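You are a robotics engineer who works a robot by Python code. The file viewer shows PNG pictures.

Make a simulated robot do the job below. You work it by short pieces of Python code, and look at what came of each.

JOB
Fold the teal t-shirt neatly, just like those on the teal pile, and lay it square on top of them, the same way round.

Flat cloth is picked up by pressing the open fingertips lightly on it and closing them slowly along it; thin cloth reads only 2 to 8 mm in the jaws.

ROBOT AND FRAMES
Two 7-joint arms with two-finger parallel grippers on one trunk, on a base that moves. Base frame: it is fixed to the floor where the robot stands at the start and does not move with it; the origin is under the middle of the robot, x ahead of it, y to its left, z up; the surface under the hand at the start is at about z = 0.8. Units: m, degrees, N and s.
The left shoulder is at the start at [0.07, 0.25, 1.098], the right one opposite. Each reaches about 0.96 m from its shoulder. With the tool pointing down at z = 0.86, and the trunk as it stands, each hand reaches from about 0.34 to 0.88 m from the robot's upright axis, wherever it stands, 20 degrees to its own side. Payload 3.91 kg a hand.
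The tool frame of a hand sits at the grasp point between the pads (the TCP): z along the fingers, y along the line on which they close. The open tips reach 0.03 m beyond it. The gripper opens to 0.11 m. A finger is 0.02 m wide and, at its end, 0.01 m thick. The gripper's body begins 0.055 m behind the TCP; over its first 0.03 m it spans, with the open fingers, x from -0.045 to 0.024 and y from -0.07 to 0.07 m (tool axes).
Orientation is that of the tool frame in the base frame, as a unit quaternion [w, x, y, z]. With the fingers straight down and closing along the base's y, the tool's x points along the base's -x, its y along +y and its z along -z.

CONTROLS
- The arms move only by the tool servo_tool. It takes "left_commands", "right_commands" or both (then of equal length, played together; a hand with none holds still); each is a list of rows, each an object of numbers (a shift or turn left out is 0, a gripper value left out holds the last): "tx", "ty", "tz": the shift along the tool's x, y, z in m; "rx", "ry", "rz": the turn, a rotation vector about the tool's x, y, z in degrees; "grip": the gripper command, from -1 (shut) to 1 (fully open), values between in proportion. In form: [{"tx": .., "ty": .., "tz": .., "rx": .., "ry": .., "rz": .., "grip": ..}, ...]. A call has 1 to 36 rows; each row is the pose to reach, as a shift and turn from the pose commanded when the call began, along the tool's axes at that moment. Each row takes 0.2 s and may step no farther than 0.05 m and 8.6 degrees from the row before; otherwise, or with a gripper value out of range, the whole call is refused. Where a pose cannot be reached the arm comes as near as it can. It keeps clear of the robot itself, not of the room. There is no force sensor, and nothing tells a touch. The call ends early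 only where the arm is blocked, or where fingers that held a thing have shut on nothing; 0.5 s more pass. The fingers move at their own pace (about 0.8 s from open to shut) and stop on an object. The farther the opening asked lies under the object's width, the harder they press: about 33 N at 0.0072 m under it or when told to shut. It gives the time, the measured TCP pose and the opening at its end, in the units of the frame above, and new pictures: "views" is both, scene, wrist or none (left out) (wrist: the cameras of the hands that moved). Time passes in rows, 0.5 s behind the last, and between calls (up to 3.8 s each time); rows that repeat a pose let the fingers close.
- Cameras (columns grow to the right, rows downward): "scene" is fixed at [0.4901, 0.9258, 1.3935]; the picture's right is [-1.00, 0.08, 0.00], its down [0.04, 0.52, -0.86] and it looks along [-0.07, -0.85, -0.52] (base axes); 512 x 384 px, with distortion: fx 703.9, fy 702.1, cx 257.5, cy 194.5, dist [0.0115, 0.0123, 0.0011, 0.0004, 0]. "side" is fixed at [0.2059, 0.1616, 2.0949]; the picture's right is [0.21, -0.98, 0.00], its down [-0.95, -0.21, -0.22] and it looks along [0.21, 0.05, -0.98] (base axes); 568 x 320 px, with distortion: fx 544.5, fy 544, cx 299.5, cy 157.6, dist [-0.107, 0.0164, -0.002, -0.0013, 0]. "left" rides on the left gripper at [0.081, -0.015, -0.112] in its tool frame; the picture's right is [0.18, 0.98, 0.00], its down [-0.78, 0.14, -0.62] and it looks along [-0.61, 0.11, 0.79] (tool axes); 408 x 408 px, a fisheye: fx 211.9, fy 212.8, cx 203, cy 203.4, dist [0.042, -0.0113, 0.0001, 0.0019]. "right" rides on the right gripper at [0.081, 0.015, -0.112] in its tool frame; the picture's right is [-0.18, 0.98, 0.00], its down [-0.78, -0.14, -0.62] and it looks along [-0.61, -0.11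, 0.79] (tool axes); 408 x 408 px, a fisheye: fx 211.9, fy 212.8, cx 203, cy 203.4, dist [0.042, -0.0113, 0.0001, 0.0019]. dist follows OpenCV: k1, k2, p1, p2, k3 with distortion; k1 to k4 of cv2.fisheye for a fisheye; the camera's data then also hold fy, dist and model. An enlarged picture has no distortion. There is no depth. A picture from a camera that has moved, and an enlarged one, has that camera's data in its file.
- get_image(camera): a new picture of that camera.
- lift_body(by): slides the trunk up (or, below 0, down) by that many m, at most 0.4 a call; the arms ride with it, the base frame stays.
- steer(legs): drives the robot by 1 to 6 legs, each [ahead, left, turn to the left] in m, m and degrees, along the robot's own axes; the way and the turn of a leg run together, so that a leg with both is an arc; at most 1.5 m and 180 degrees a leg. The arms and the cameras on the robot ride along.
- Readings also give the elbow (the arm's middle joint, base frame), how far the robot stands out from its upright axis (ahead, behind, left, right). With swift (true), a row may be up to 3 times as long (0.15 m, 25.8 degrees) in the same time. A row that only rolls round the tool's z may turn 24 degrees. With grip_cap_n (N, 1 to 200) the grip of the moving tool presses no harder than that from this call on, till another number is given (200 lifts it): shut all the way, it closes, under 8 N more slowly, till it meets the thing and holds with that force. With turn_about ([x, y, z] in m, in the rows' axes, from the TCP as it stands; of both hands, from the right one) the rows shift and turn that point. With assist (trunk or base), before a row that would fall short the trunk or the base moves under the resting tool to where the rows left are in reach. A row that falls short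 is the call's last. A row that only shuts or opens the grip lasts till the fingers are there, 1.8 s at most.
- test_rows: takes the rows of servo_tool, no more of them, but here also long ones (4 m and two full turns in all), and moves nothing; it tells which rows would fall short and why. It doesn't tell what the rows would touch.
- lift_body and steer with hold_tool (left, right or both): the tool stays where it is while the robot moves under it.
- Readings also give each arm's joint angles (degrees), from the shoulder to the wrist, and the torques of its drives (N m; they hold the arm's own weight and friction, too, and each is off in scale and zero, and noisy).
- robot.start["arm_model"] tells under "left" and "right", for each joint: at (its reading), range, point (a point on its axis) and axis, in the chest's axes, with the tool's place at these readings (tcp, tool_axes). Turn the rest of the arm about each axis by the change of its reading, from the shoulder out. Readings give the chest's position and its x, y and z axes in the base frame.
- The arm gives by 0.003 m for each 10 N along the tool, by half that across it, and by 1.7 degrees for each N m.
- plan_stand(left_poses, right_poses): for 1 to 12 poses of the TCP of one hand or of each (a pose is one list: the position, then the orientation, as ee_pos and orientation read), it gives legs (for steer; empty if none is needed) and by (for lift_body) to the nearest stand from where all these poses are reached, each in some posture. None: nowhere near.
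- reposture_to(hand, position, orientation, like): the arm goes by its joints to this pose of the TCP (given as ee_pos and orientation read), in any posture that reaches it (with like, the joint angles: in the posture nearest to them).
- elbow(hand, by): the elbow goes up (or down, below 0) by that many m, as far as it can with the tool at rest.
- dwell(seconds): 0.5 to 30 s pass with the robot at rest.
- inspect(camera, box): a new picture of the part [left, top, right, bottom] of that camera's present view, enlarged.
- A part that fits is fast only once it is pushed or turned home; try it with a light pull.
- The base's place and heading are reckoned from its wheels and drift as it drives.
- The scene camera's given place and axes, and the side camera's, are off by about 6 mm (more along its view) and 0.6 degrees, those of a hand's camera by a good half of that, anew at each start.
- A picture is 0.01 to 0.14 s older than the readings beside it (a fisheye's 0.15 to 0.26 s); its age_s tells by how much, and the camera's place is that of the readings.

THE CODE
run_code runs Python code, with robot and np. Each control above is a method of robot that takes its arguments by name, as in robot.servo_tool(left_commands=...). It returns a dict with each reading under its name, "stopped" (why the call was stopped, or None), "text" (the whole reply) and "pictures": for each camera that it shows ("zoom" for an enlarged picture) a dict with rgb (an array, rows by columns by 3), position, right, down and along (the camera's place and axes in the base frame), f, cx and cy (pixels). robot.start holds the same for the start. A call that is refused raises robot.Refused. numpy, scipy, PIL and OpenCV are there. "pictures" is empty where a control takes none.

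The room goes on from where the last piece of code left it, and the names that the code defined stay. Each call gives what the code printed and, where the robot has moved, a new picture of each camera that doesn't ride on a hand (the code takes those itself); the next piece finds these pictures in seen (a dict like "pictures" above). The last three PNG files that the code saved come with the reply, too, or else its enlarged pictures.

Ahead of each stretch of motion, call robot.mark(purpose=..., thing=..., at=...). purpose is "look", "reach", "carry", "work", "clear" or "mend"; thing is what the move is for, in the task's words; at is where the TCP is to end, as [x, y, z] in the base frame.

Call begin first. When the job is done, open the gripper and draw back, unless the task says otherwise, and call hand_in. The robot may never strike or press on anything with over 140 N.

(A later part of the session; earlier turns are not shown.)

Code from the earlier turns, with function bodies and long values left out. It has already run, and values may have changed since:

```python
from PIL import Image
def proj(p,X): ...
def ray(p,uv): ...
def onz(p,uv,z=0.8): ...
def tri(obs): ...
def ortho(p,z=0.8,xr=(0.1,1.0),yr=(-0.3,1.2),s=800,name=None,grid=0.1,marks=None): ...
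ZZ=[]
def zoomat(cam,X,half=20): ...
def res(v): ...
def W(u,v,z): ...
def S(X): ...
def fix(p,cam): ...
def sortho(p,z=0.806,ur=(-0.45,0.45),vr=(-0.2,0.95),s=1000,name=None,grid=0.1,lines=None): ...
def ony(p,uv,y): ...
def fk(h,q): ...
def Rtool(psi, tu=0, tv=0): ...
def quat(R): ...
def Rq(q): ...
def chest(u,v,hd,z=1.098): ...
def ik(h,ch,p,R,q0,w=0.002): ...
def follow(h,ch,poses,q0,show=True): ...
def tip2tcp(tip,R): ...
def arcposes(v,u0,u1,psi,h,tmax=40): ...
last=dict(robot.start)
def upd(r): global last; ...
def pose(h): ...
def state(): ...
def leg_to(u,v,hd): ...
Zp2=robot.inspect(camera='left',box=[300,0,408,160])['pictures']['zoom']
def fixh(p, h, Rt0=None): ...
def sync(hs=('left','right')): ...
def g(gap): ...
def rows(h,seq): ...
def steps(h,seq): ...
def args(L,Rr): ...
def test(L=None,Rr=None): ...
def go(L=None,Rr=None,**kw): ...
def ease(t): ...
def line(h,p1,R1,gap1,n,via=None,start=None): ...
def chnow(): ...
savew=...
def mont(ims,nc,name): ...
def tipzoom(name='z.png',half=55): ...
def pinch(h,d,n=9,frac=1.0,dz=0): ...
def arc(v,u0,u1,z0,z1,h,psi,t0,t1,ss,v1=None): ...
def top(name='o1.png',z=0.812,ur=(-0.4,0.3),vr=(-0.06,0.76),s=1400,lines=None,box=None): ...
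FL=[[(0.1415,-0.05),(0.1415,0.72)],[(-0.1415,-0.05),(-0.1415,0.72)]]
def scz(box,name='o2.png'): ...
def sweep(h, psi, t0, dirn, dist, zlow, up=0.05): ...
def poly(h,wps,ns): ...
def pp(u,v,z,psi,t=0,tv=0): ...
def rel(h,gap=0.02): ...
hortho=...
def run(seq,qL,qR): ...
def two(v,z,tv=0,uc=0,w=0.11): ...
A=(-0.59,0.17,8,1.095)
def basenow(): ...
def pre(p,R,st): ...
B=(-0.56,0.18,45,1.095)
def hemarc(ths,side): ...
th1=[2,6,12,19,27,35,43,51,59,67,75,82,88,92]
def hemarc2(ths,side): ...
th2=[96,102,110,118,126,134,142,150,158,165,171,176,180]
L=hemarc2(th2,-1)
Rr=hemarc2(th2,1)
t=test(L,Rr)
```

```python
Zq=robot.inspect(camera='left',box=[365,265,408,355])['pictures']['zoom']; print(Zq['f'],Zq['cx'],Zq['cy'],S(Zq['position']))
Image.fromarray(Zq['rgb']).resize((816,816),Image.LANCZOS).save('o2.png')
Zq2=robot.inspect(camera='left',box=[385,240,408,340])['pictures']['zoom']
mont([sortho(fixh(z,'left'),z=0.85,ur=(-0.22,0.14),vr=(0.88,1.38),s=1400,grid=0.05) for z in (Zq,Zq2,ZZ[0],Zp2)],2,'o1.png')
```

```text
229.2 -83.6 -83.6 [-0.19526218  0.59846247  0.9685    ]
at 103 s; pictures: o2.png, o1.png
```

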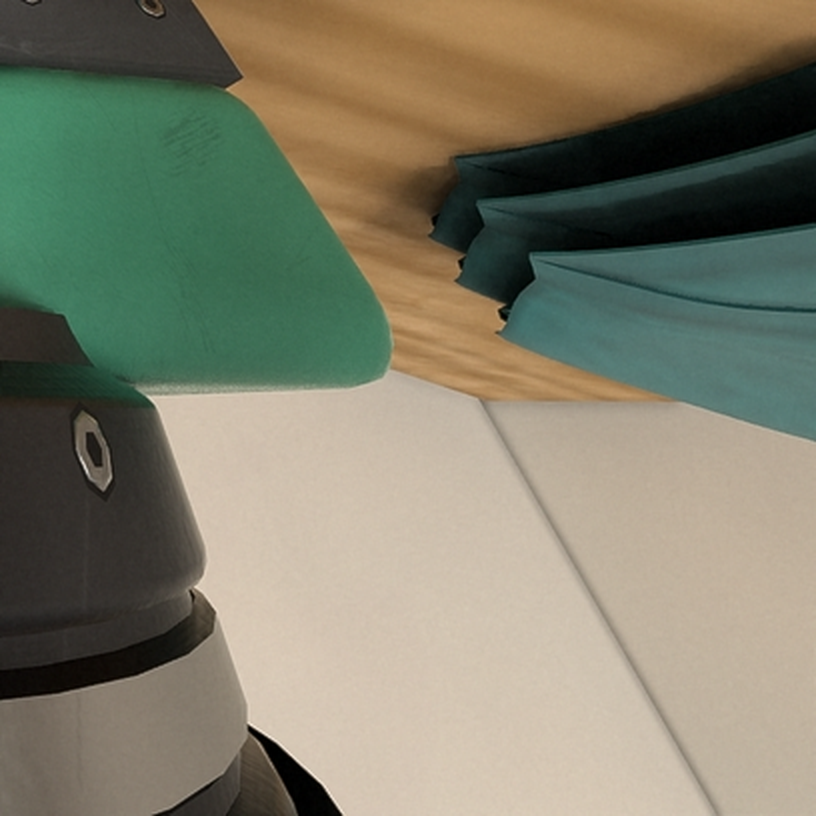

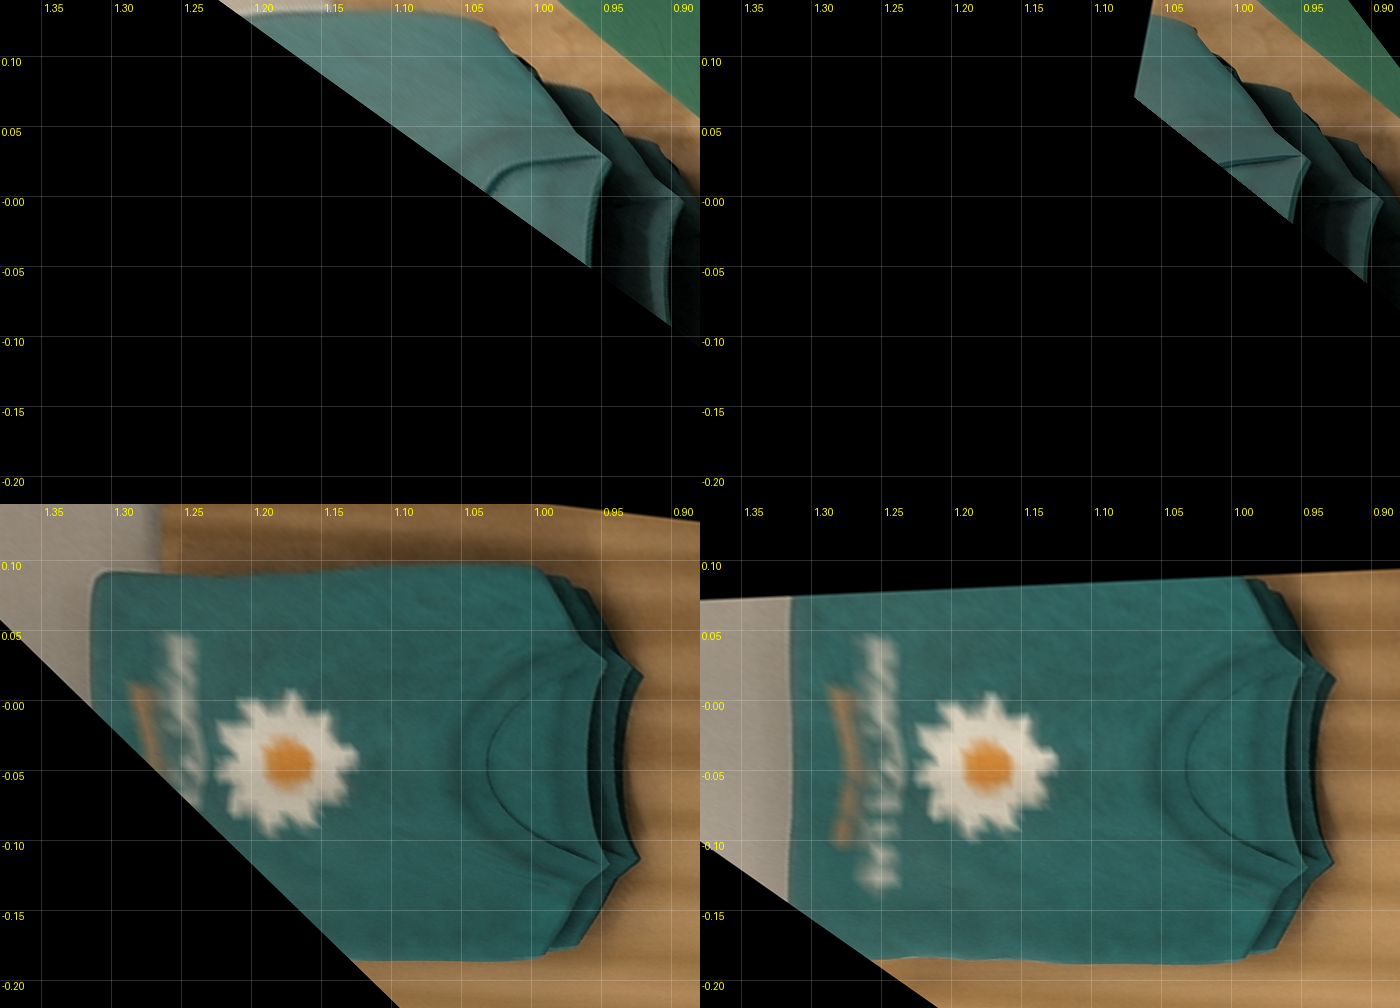

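```python
robot.mark(purpose='work',thing='teal t-shirt: set the hem just short of the shoulders',at=list(W(-0.114,0.567,0.855)))
L=line('left',*pp(-0.116,0.561,0.824,0,0,-14),0.0,4); Rr=line('right',*pp(0.110,0.561,0.829,0,0,-14),0.0,4)
r=go(L,Rr,views='wrist'); state(); savew(r); top(ur=(-0.2,0.2),vr=(0.2,0.76),lines=FL,s=1800)
```

```text
left tcp [-0.1162  0.5692  0.8532] tip [-0.1162  0.562   0.8241] gap 0.0078 q [82.6, 14.4, -87.0, 82.4, 95.2, -84.6, 22.2] tq [28.16, 3.15, 11.83, 3.19, 0.41, -0.01, 0.27]
right tcp [0.1086 0.5705 0.859 ] tip [0.1085 0.5632 0.8299] gap 0.0084 q [91.3, 16.6, -102.1, 50.2, -84.5, 95.2, -102.1] tq [26.29, 0.83, 6.76, -1.58, -0.27, -0.27, -0.08]
base [-0.562  0.177  0.   ] 45.0 chest z 1.092 t 103.9
at 104 s; pictures: scene, side, w.png, o1.png
```

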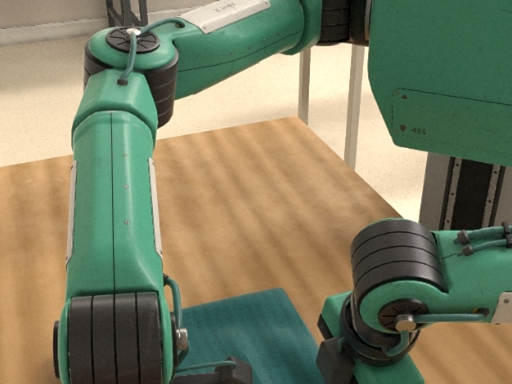

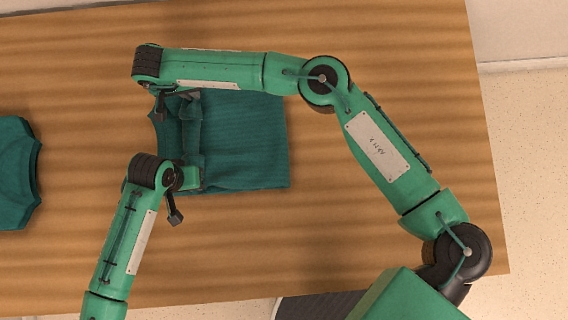

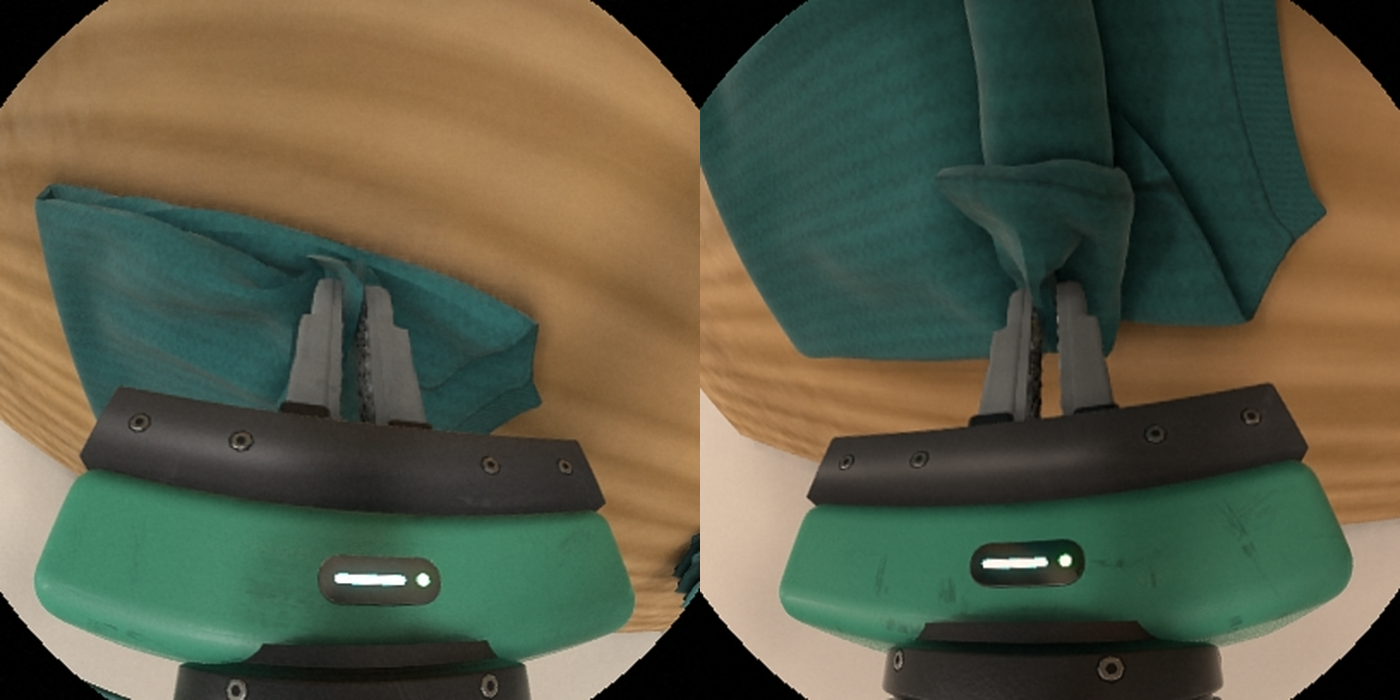

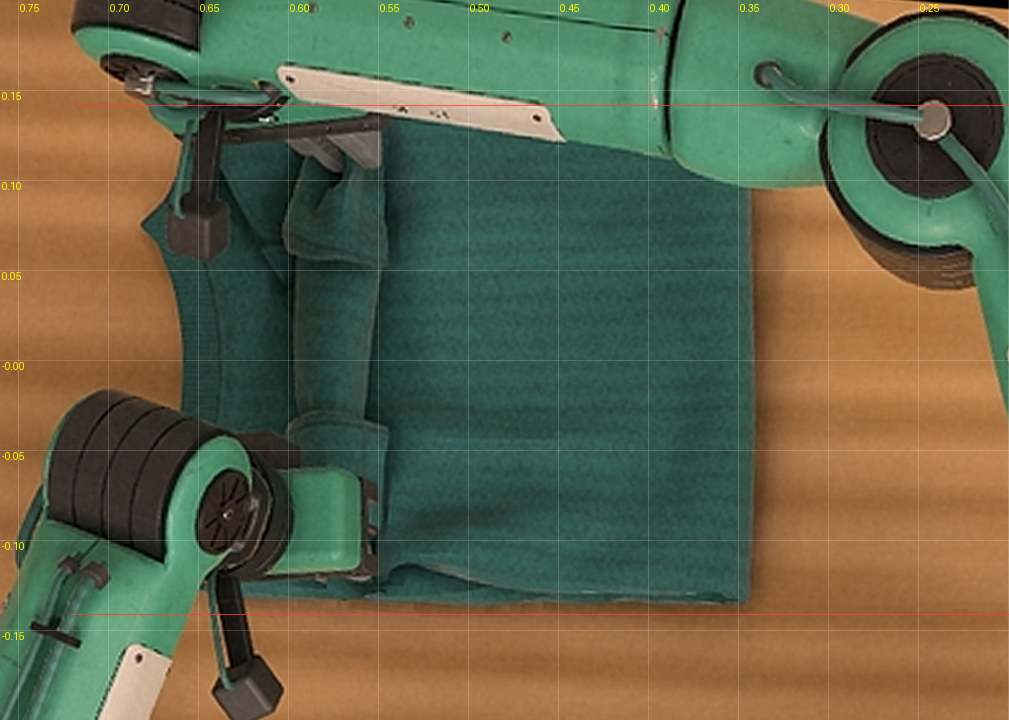

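```python
def hemarc3(ths,side):
    out=[]
    for th in ths:
        s_=th/180; v=0.325-0.231*np.cos(np.radians(th))
        z=(0.803 if side<0 else 0.808)+0.208*np.sin(np.radians(th))+0.022*s_
        out.append((*pp(-0.118 if side<0 else 0.112,v,z,0,0,-14*s_**2),0.0))
    return out
th3=[175,166,156,145,134,123,112,102,94,90,90,94,102,111,120,129,138,147,156,164,171,176,180]
L=hemarc3(th3,-1); Rr=hemarc3(th3,1)
t=test(L,Rr)
if 'short' not in t['text']:
    robot.mark(purpose='mend',thing='teal t-shirt: lay the hem half again, 3 cm shorter',at=list(L[-1][0]))
    r=go(L,Rr,views='wrist'); state(); savew(r); top(ur=(-0.2,0.2),vr=(0.2,0.76),lines=FL,s=1800)
```

```text
steps (np.float64(0.043), np.float64(1.4)) (np.float64(0.043), np.float64(1.4))
every row is in reach
left tcp [-0.1188  0.5639  0.8539] tip [-0.1188  0.5566  0.8248] gap 0.0078 q [82.4, 14.5, -87.3, 83.2, 95.3, -84.2, 22.7] tq [28.75, 2.75, 10.97, 3.64, 0.16, 0.25, 0.15]
right tcp [0.1106 0.5654 0.8606] tip [0.1107 0.5581 0.8315] gap 0.0084 q [91.5, 17.4, -102.8, 51.5, -84.5, 94.7, -101.7] tq [26.0, 1.08, 6.73, -1.05, -0.44, -0.57, 0.07]
base [-0.562  0.177  0.   ] 45.0 chest z 1.0955 t 109.0
at 109 s; pictures: scene, side, w.png, o1.png
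```

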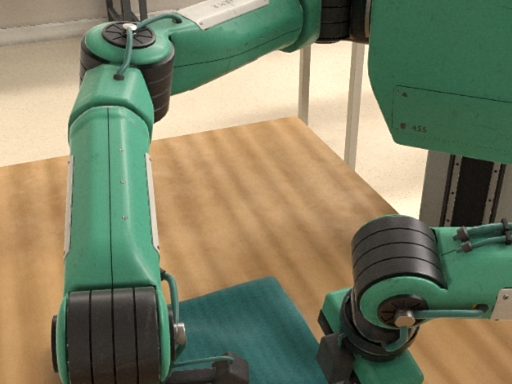

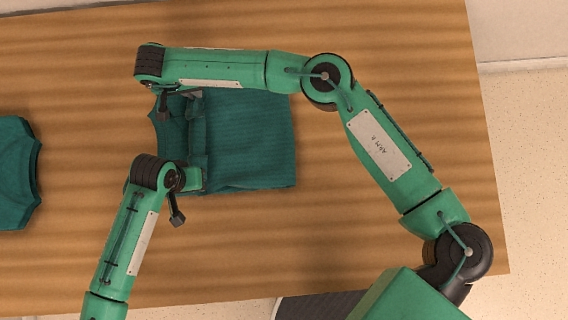

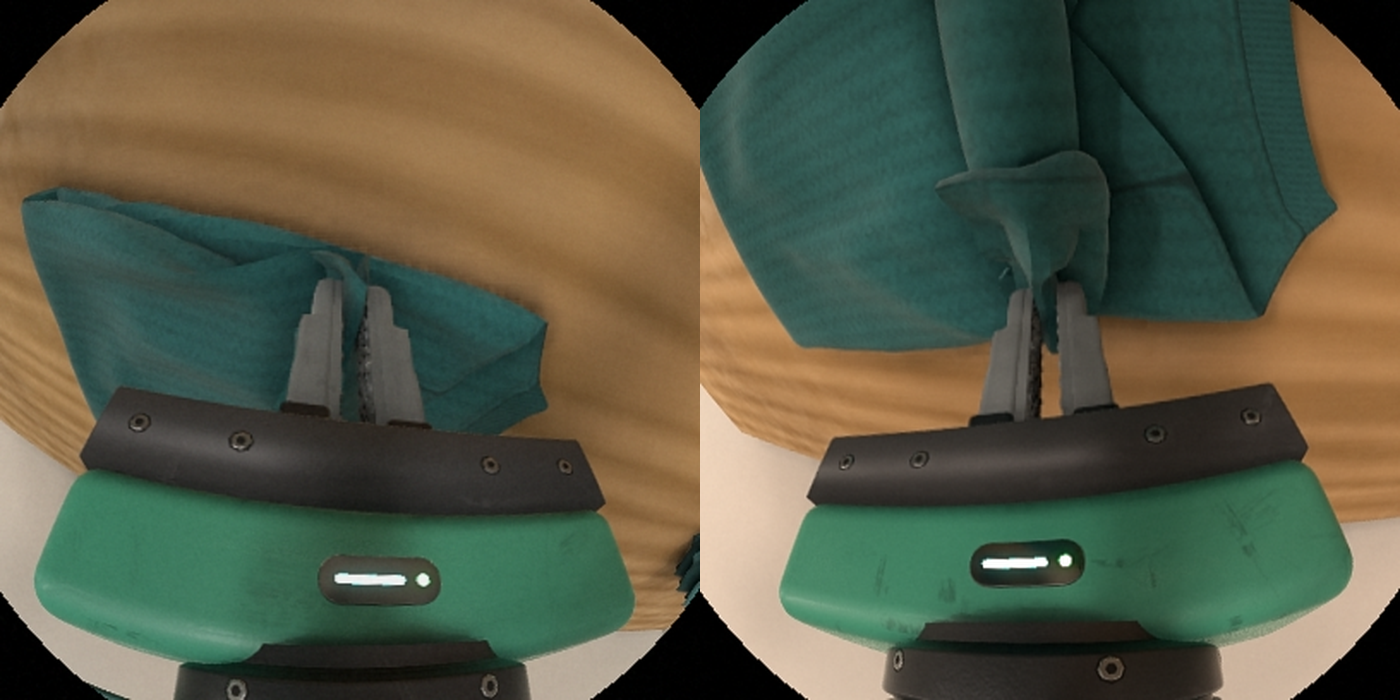

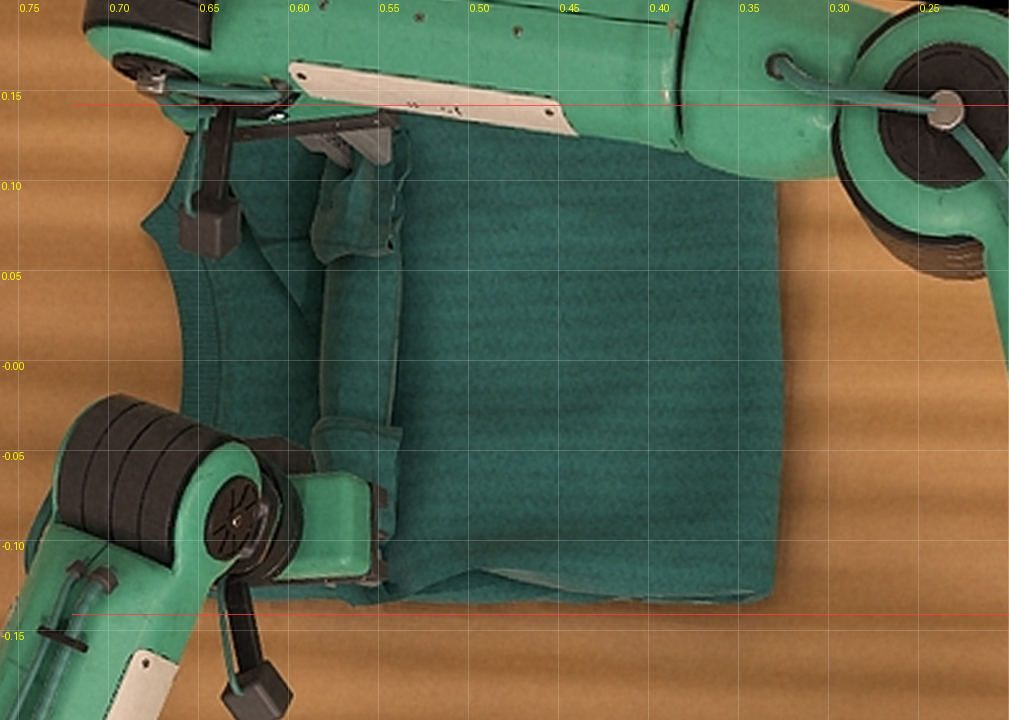

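```python
robot.mark(purpose='clear',thing='teal t-shirt: let go of the hem',at=list(W(-0.115,0.54,0.858)))
L=poly('left',[(*pp(-0.118,0.556,0.827,0,0,-12),0.022),(*pp(-0.112,0.542,0.829,0,0,0),0.07)],[1,4])
Rr=poly('right',[(*pp(0.112,0.556,0.832,0,0,-12),0.022),(*pp(0.106,0.542,0.834,0,0,0),0.07)],[1,4])
r=go(L,Rr,views='wrist'); state(); tipzoom(half=85); top(ur=(-0.2,0.2),vr=(0.2,0.76),lines=FL,s=1800)
```

```text
left tcp [-0.1125  0.5434  0.8587] tip [-0.1125  0.5434  0.8287] gap 0.0696 q [86.7, 9.6, -92.3, 86.4, 86.7, -86.9, 32.0] tq [27.41, 3.45, 11.82, 2.78, 0.06, 0.11, 0.23]
right tcp [0.1049 0.5445 0.8648] tip [0.1049 0.5445 0.8348] gap 0.0696 q [91.7, 29.4, -99.0, 69.2, -85.9, 82.7, -95.6] tq [25.93, -1.28, 9.13, -1.01, -0.12, -0.48, 0.05]
base [-0.562  0.177  0.   ] 45.0 chest z 1.0953 t 110.8
at 111 s; pictures: scene, side, z.png, o1.png
```

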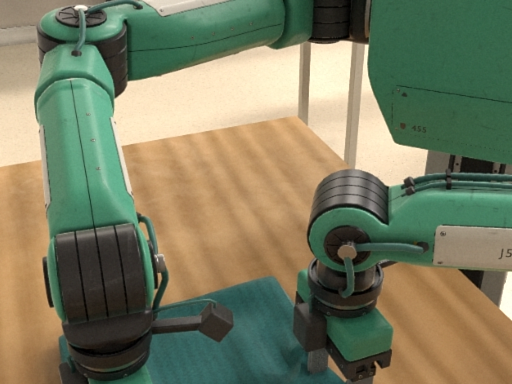

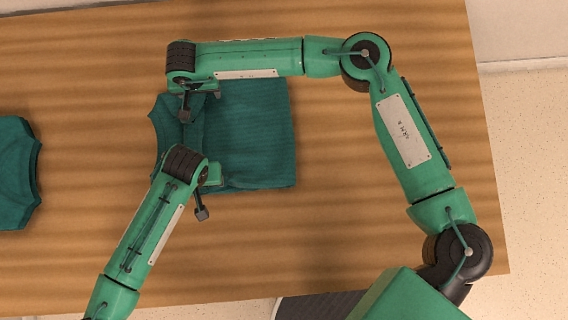

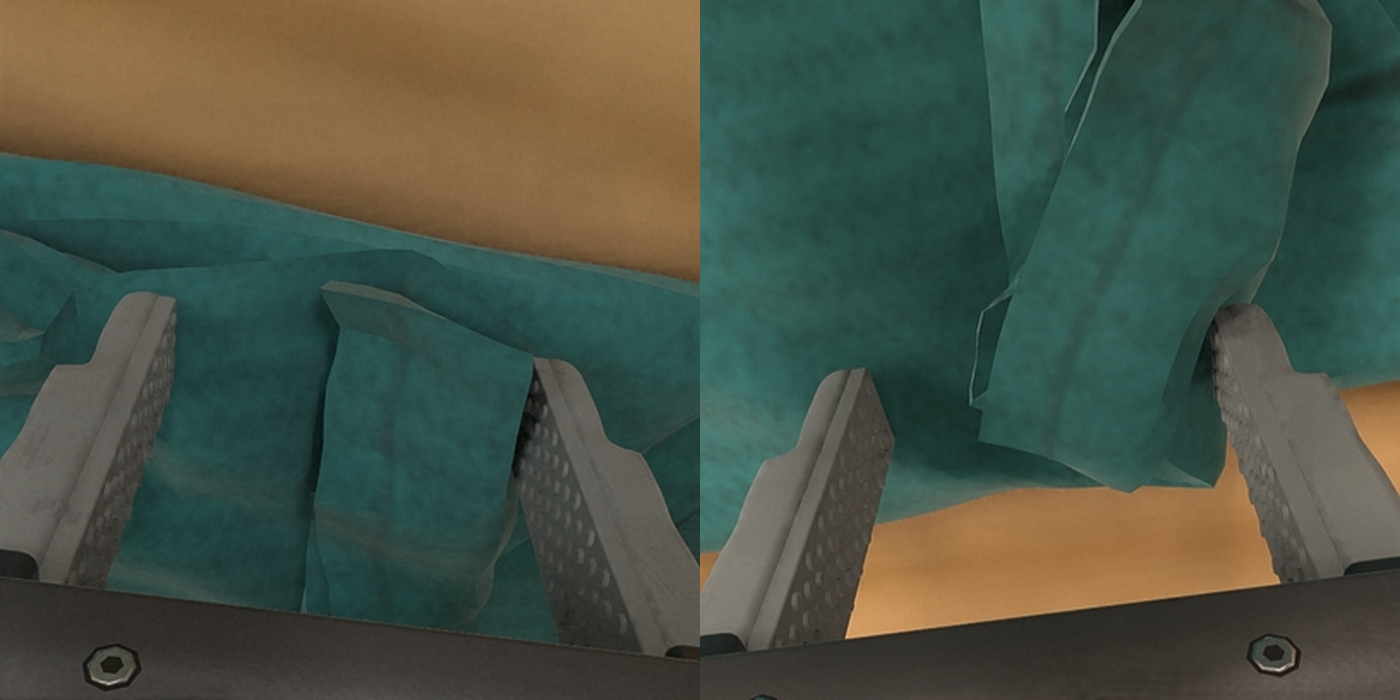

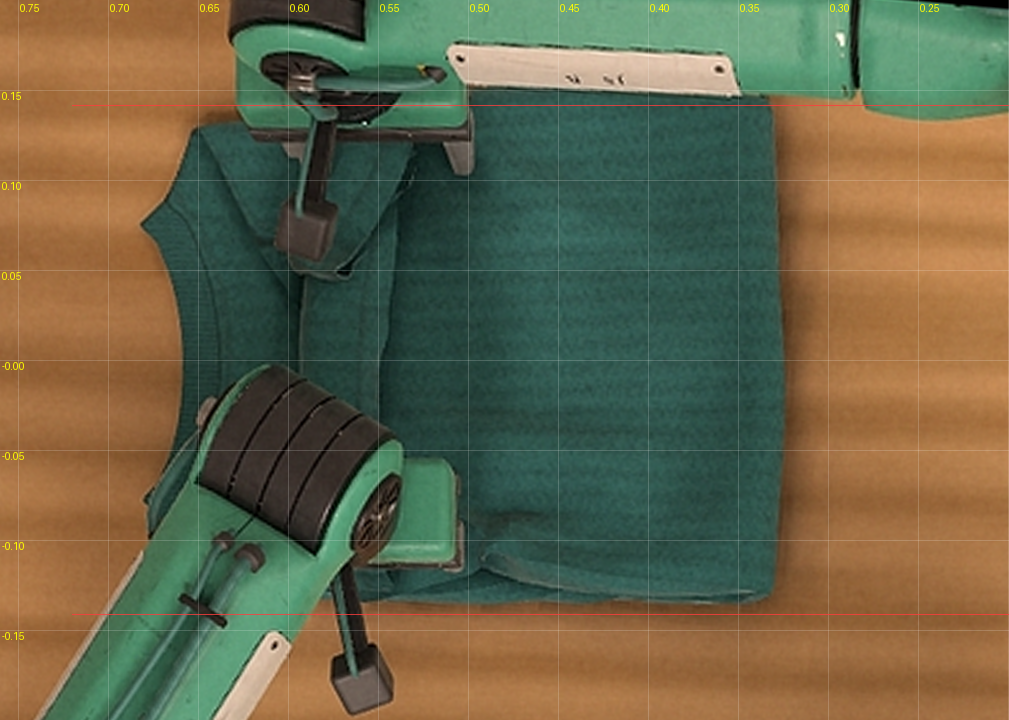

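```python
robot.mark(purpose='work',thing='teal t-shirt: smooth the hem flat',at=list(W(-0.11,0.66,0.854)))
L=poly('left',[(*pp(-0.110,0.56,0.8235,0),0.07),(*pp(-0.108,0.60,0.823,0),0.07)],[2,3])
Rr=poly('right',[(*pp(0.104,0.56,0.8285,0),0.07),(*pp(0.102,0.60,0.828,0),0.07)],[2,3])
r=go(L,Rr,views='wrist'); state(); tipzoom(half=85); top(ur=(-0.2,0.2),vr=(0.2,0.76),lines=FL,s=1800)
```

```text
left tcp [-0.1093  0.6008  0.8525] tip [-0.1094  0.6008  0.8225] gap 0.0696 q [87.6, 12.7, -93.3, 82.0, 88.0, -85.7, 24.4] tq [27.92, 2.91, 11.32, 1.82, -0.12, -0.02, 0.25]
right tcp [0.1009 0.6018 0.8584] tip [0.1008 0.6017 0.8284] gap 0.0696 q [90.6, 19.9, -98.3, 56.1, -85.1, 83.5, -99.1] tq [26.44, 1.16, 8.32, -0.57, -0.15, -0.56, -0.17]
base [-0.562  0.177  0.   ] 45.0 chest z 1.0907 t 113.1
at 113 s; pictures: scene, side, z.png, o1.png
```

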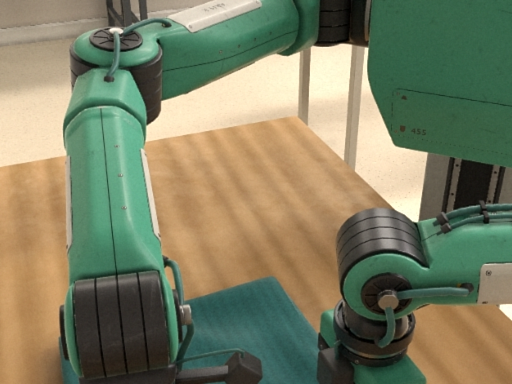

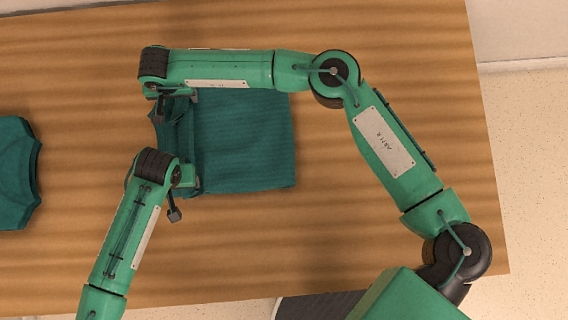

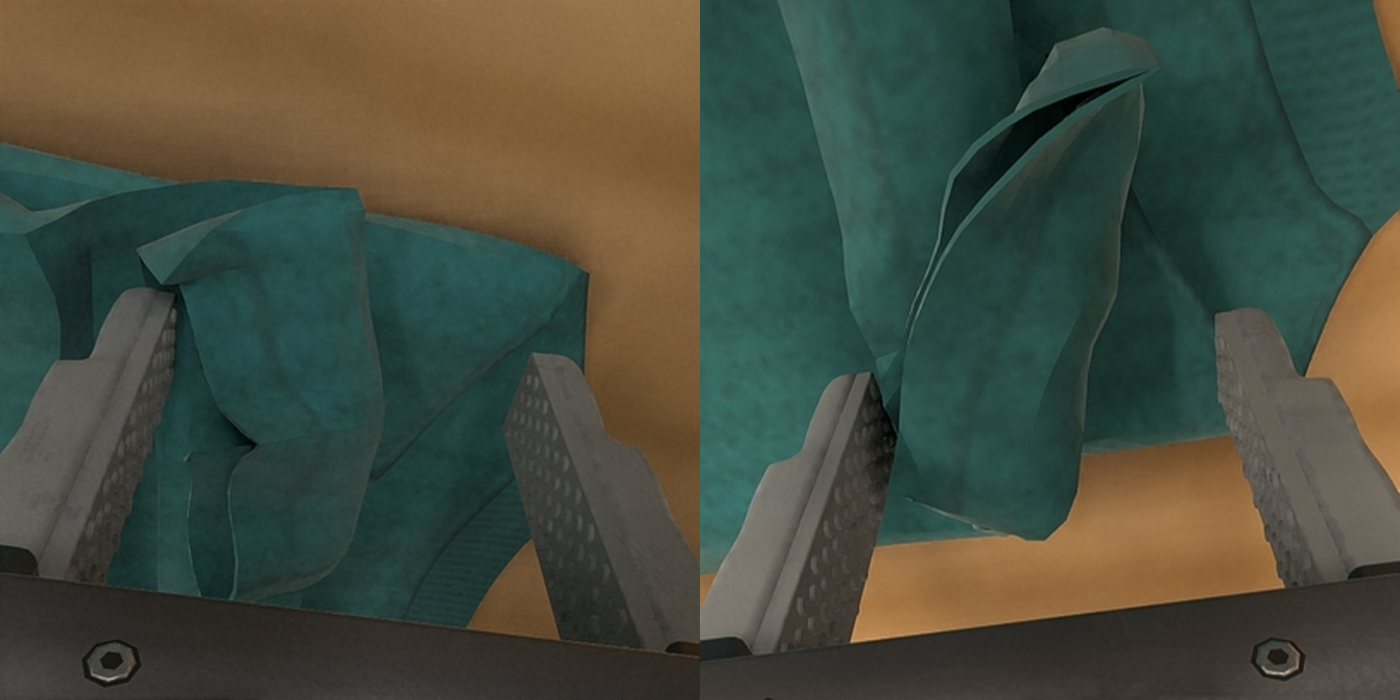

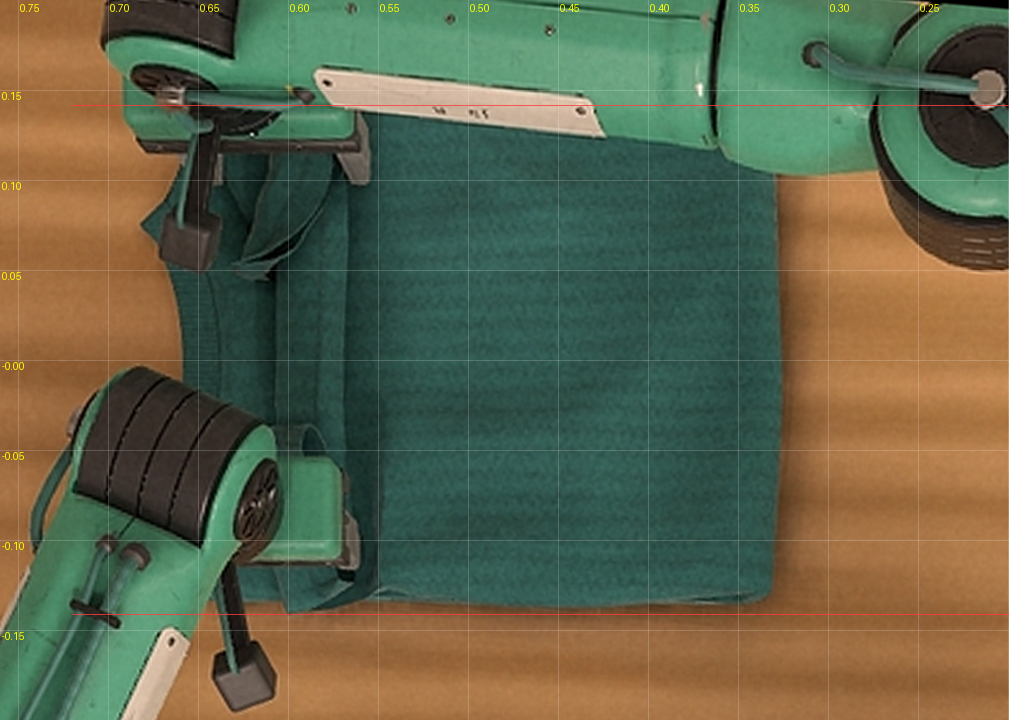

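```python
L=poly('left',[(*pp(-0.108,0.67,0.8225,0),0.07)],[5])
Rr=poly('right',[(*pp(0.100,0.67,0.827,0),0.07)],[5])
t=test(L,Rr)
if 'short' not in t['text']:
    r=go(L,Rr,views='wrist'); state(); savew(r); top(ur=(-0.2,0.2),vr=(0.2,0.76),lines=FL,s=1800)
```

```text
steps (np.float64(0.014), np.float64(0.0)) (np.float64(0.014), np.float64(0.0))
every row is in reach
left tcp [-0.1096  0.6707  0.852 ] tip [-0.1096  0.6707  0.822 ] gap 0.0696 q [87.1, 15.7, -92.4, 75.6, 88.0, -86.1, 15.0] tq [29.94, 3.02, 10.18, 2.5, 0.06, -0.05, 0.31]
right tcp [0.0988 0.672  0.8579] tip [0.0988 0.672  0.8279] gap 0.0696 q [88.9, 4.5, -97.3, 30.7, -84.2, 85.1, -109.0] tq [27.56, 0.26, 5.16, -0.69, -0.29, -0.72, 0.03]
base [-0.562  0.177  0.   ] 45.0 chest z 1.0907 t 115.3
at 115 s; pictures: scene, side, w.png, o1.png
```

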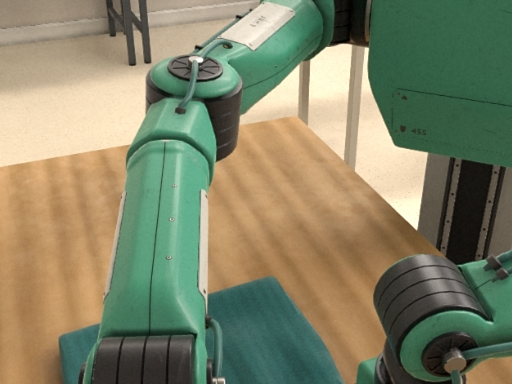

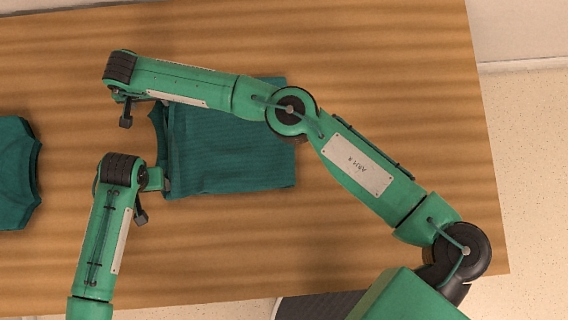

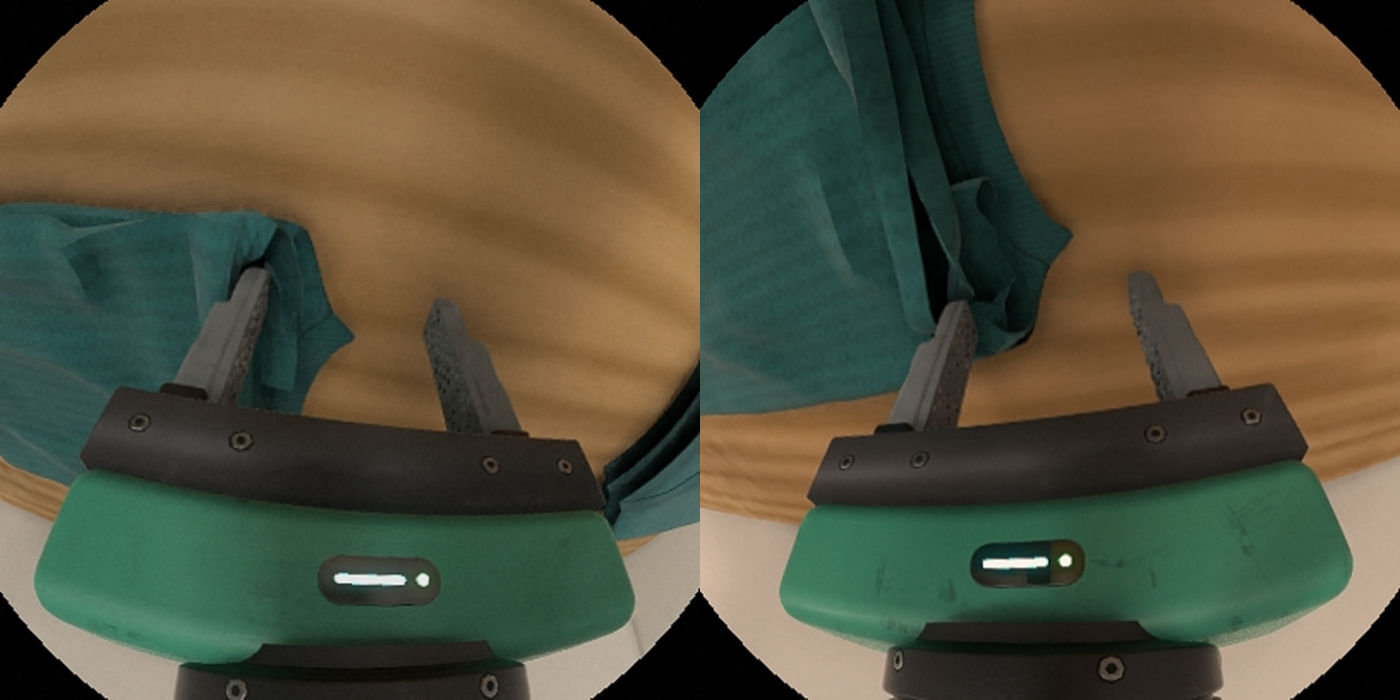

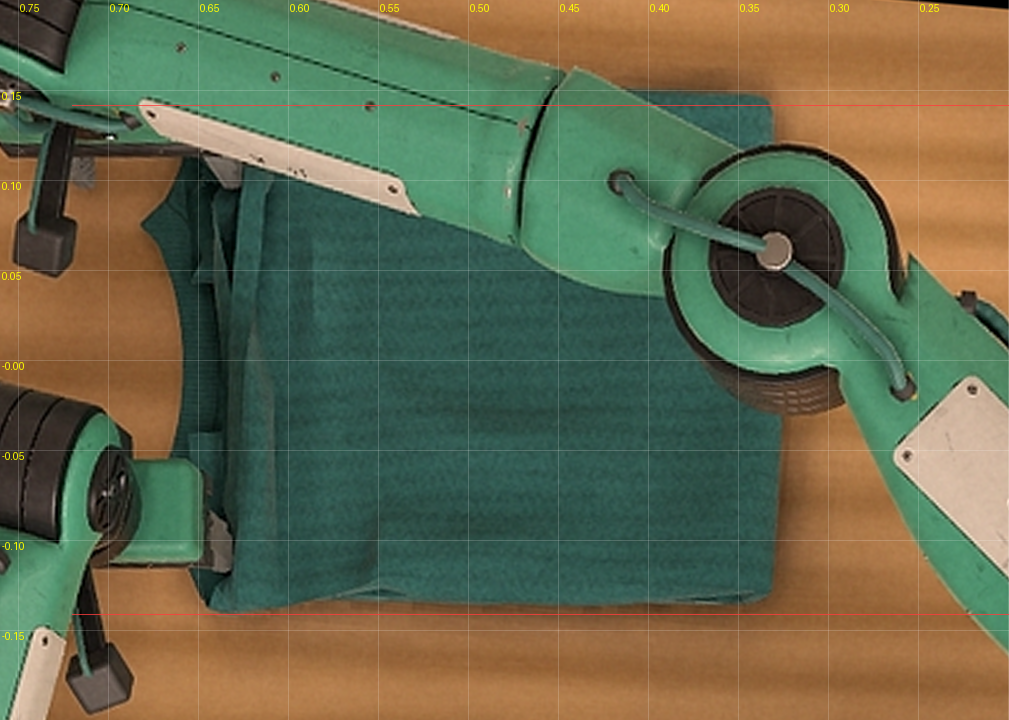

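```python
robot.mark(purpose='reach',thing='folded teal t-shirt, at its fold',at=list(W(-0.10,0.342,0.875)))
aL=(*pp(-0.108,0.682,0.838,0),0.07); aR=(*pp(0.099,0.678,0.843,0),0.07)
L=[(*pp(-0.108,0.679,0.826,0),0.07),aL]+line('left',*pp(-0.10,0.342,0.85,0,0,8),0.052,13,via=W(-0.108,0.66,0.965),start=aL)
Rr=[(*pp(0.099,0.677,0.831,0),0.07),aR]+line('right',*pp(0.105,0.342,0.855,0,0,8),0.052,13,via=W(0.10,0.66,0.97),start=aR)
t=test(L,Rr)
if 'short' not in t['text']:
    r=go(L,Rr,views='wrist'); state(); savew(r); top(ur=(-0.2,0.2),vr=(0.2,0.76),lines=FL,s=1800)
    hortho(zl=0.812,url=(-0.18,0.02),vrl=(0.26,0.48),urr=(-0.0,0.2),vrr=(0.26,0.48),s=2800)
```

```text
steps (np.float64(0.043), np.float64(0.8)) (np.float64(0.043), np.float64(0.8))
every row is in reach
left tcp [-0.101   0.3388  0.8794] tip [-0.1009  0.343   0.8497] gap 0.0536 q [91.0, -13.3, -94.5, 86.1, 86.2, -91.7, 54.7] tq [23.85, 3.18, 11.83, 1.07, -0.09, 0.04, 0.07]
right tcp [0.1027 0.3394 0.8855] tip [0.1028 0.3435 0.8558] gap 0.0536 q [93.8, 63.2, -97.6, 104.2, -89.1, 77.5, -94.3] tq [16.83, 0.56, 9.8, -0.37, -0.07, -0.67, -0.18]
base [-0.562  0.177  0.   ] 45.0 chest z 1.0945 t 119.0
at 119 s; pictures: scene, side, w.png, o1.png, o2.png
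```

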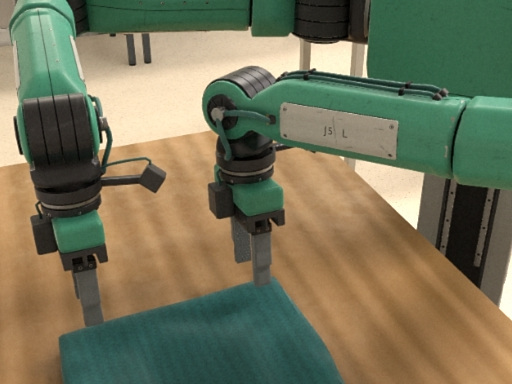

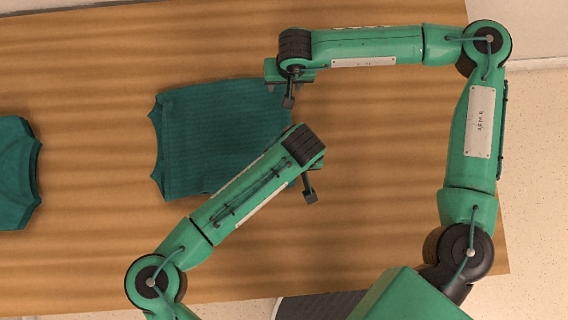

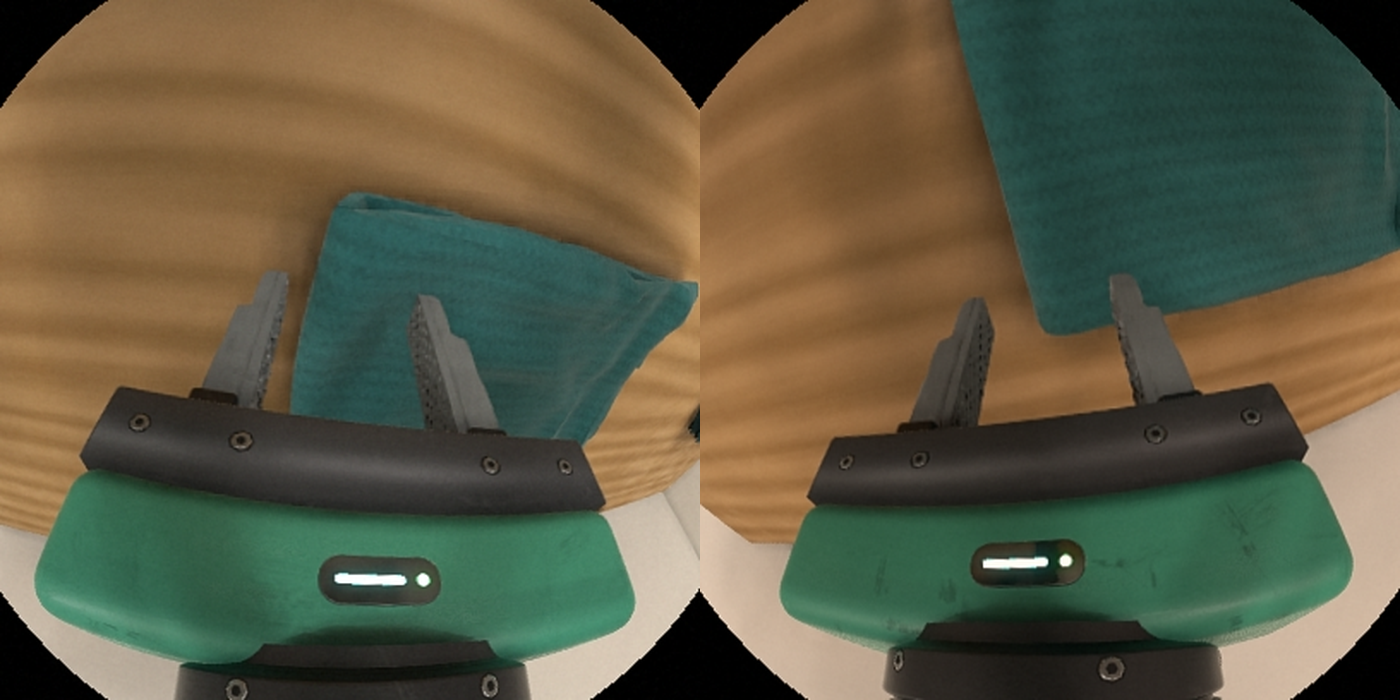

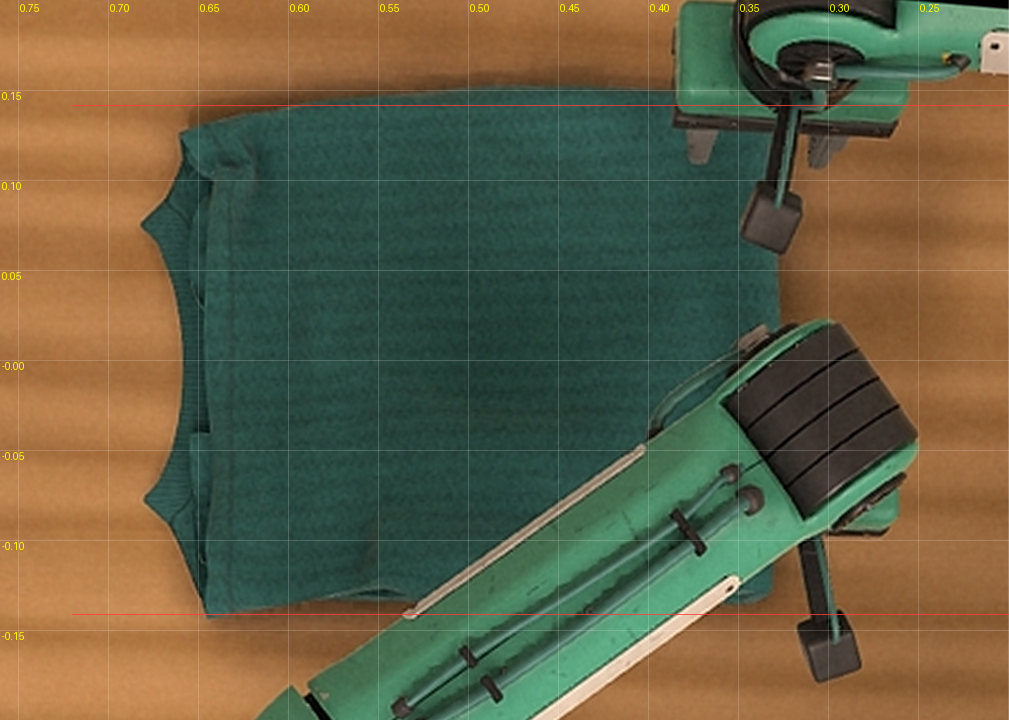

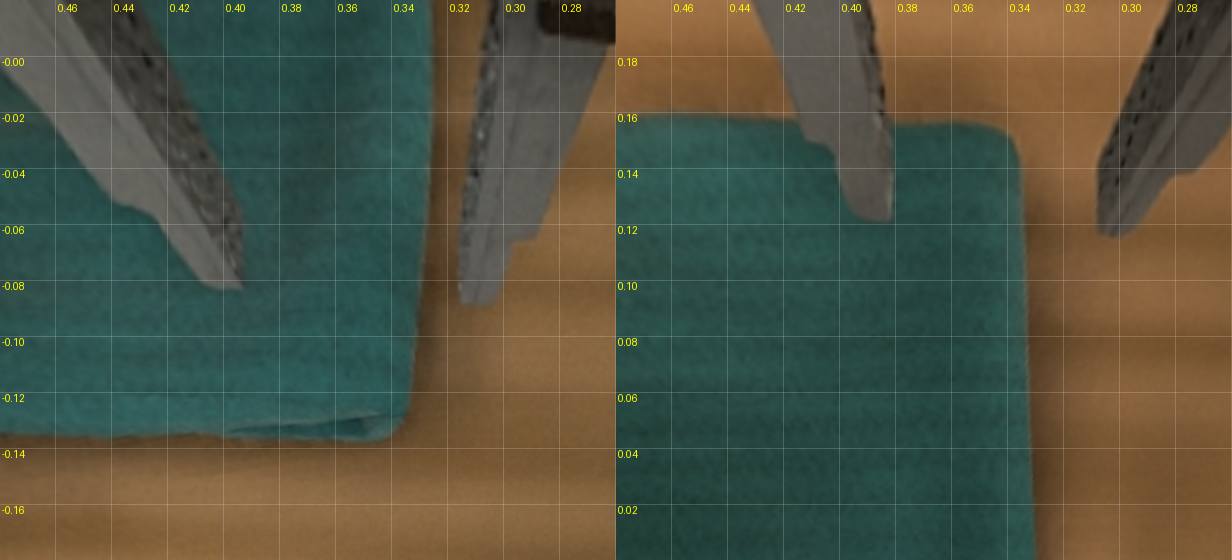

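```python
robot.mark(purpose='reach',thing='folded teal t-shirt, at its fold',at=list(W(-0.10,0.341,0.83)))
L=line('left',*pp(-0.098,0.343,0.800,0,0,4.5),0.0536,6); Rr=line('right',*pp(0.108,0.346,0.805,0,0,4.5),0.0536,6)
r=go(L,Rr,views='wrist'); state(); tipzoom(half=70); scz([30,250,330,384]);
```

```text
left tcp [-0.0991  0.3397  0.8336] tip [-0.099   0.3423  0.8037] gap 0.0539 q [86.0, -12.2, -96.8, 85.1, 83.3, -87.4, 53.2] tq [20.25, 2.81, 8.14, 1.74, 0.15, 0.46, 0.22]
right tcp [0.1059 0.3437 0.839 ] tip [0.1058 0.3463 0.8091] gap 0.0534 q [89.7, 60.3, -99.2, 101.0, -91.7, 75.7, -94.3] tq [13.0, -0.5, 6.93, -0.66, -0.23, -1.01, -0.17]
base [-0.562  0.177  0.   ] 45.0 chest z 1.0949 t 120.8
at 121 s; pictures: scene, side, z.png, o2.png
```

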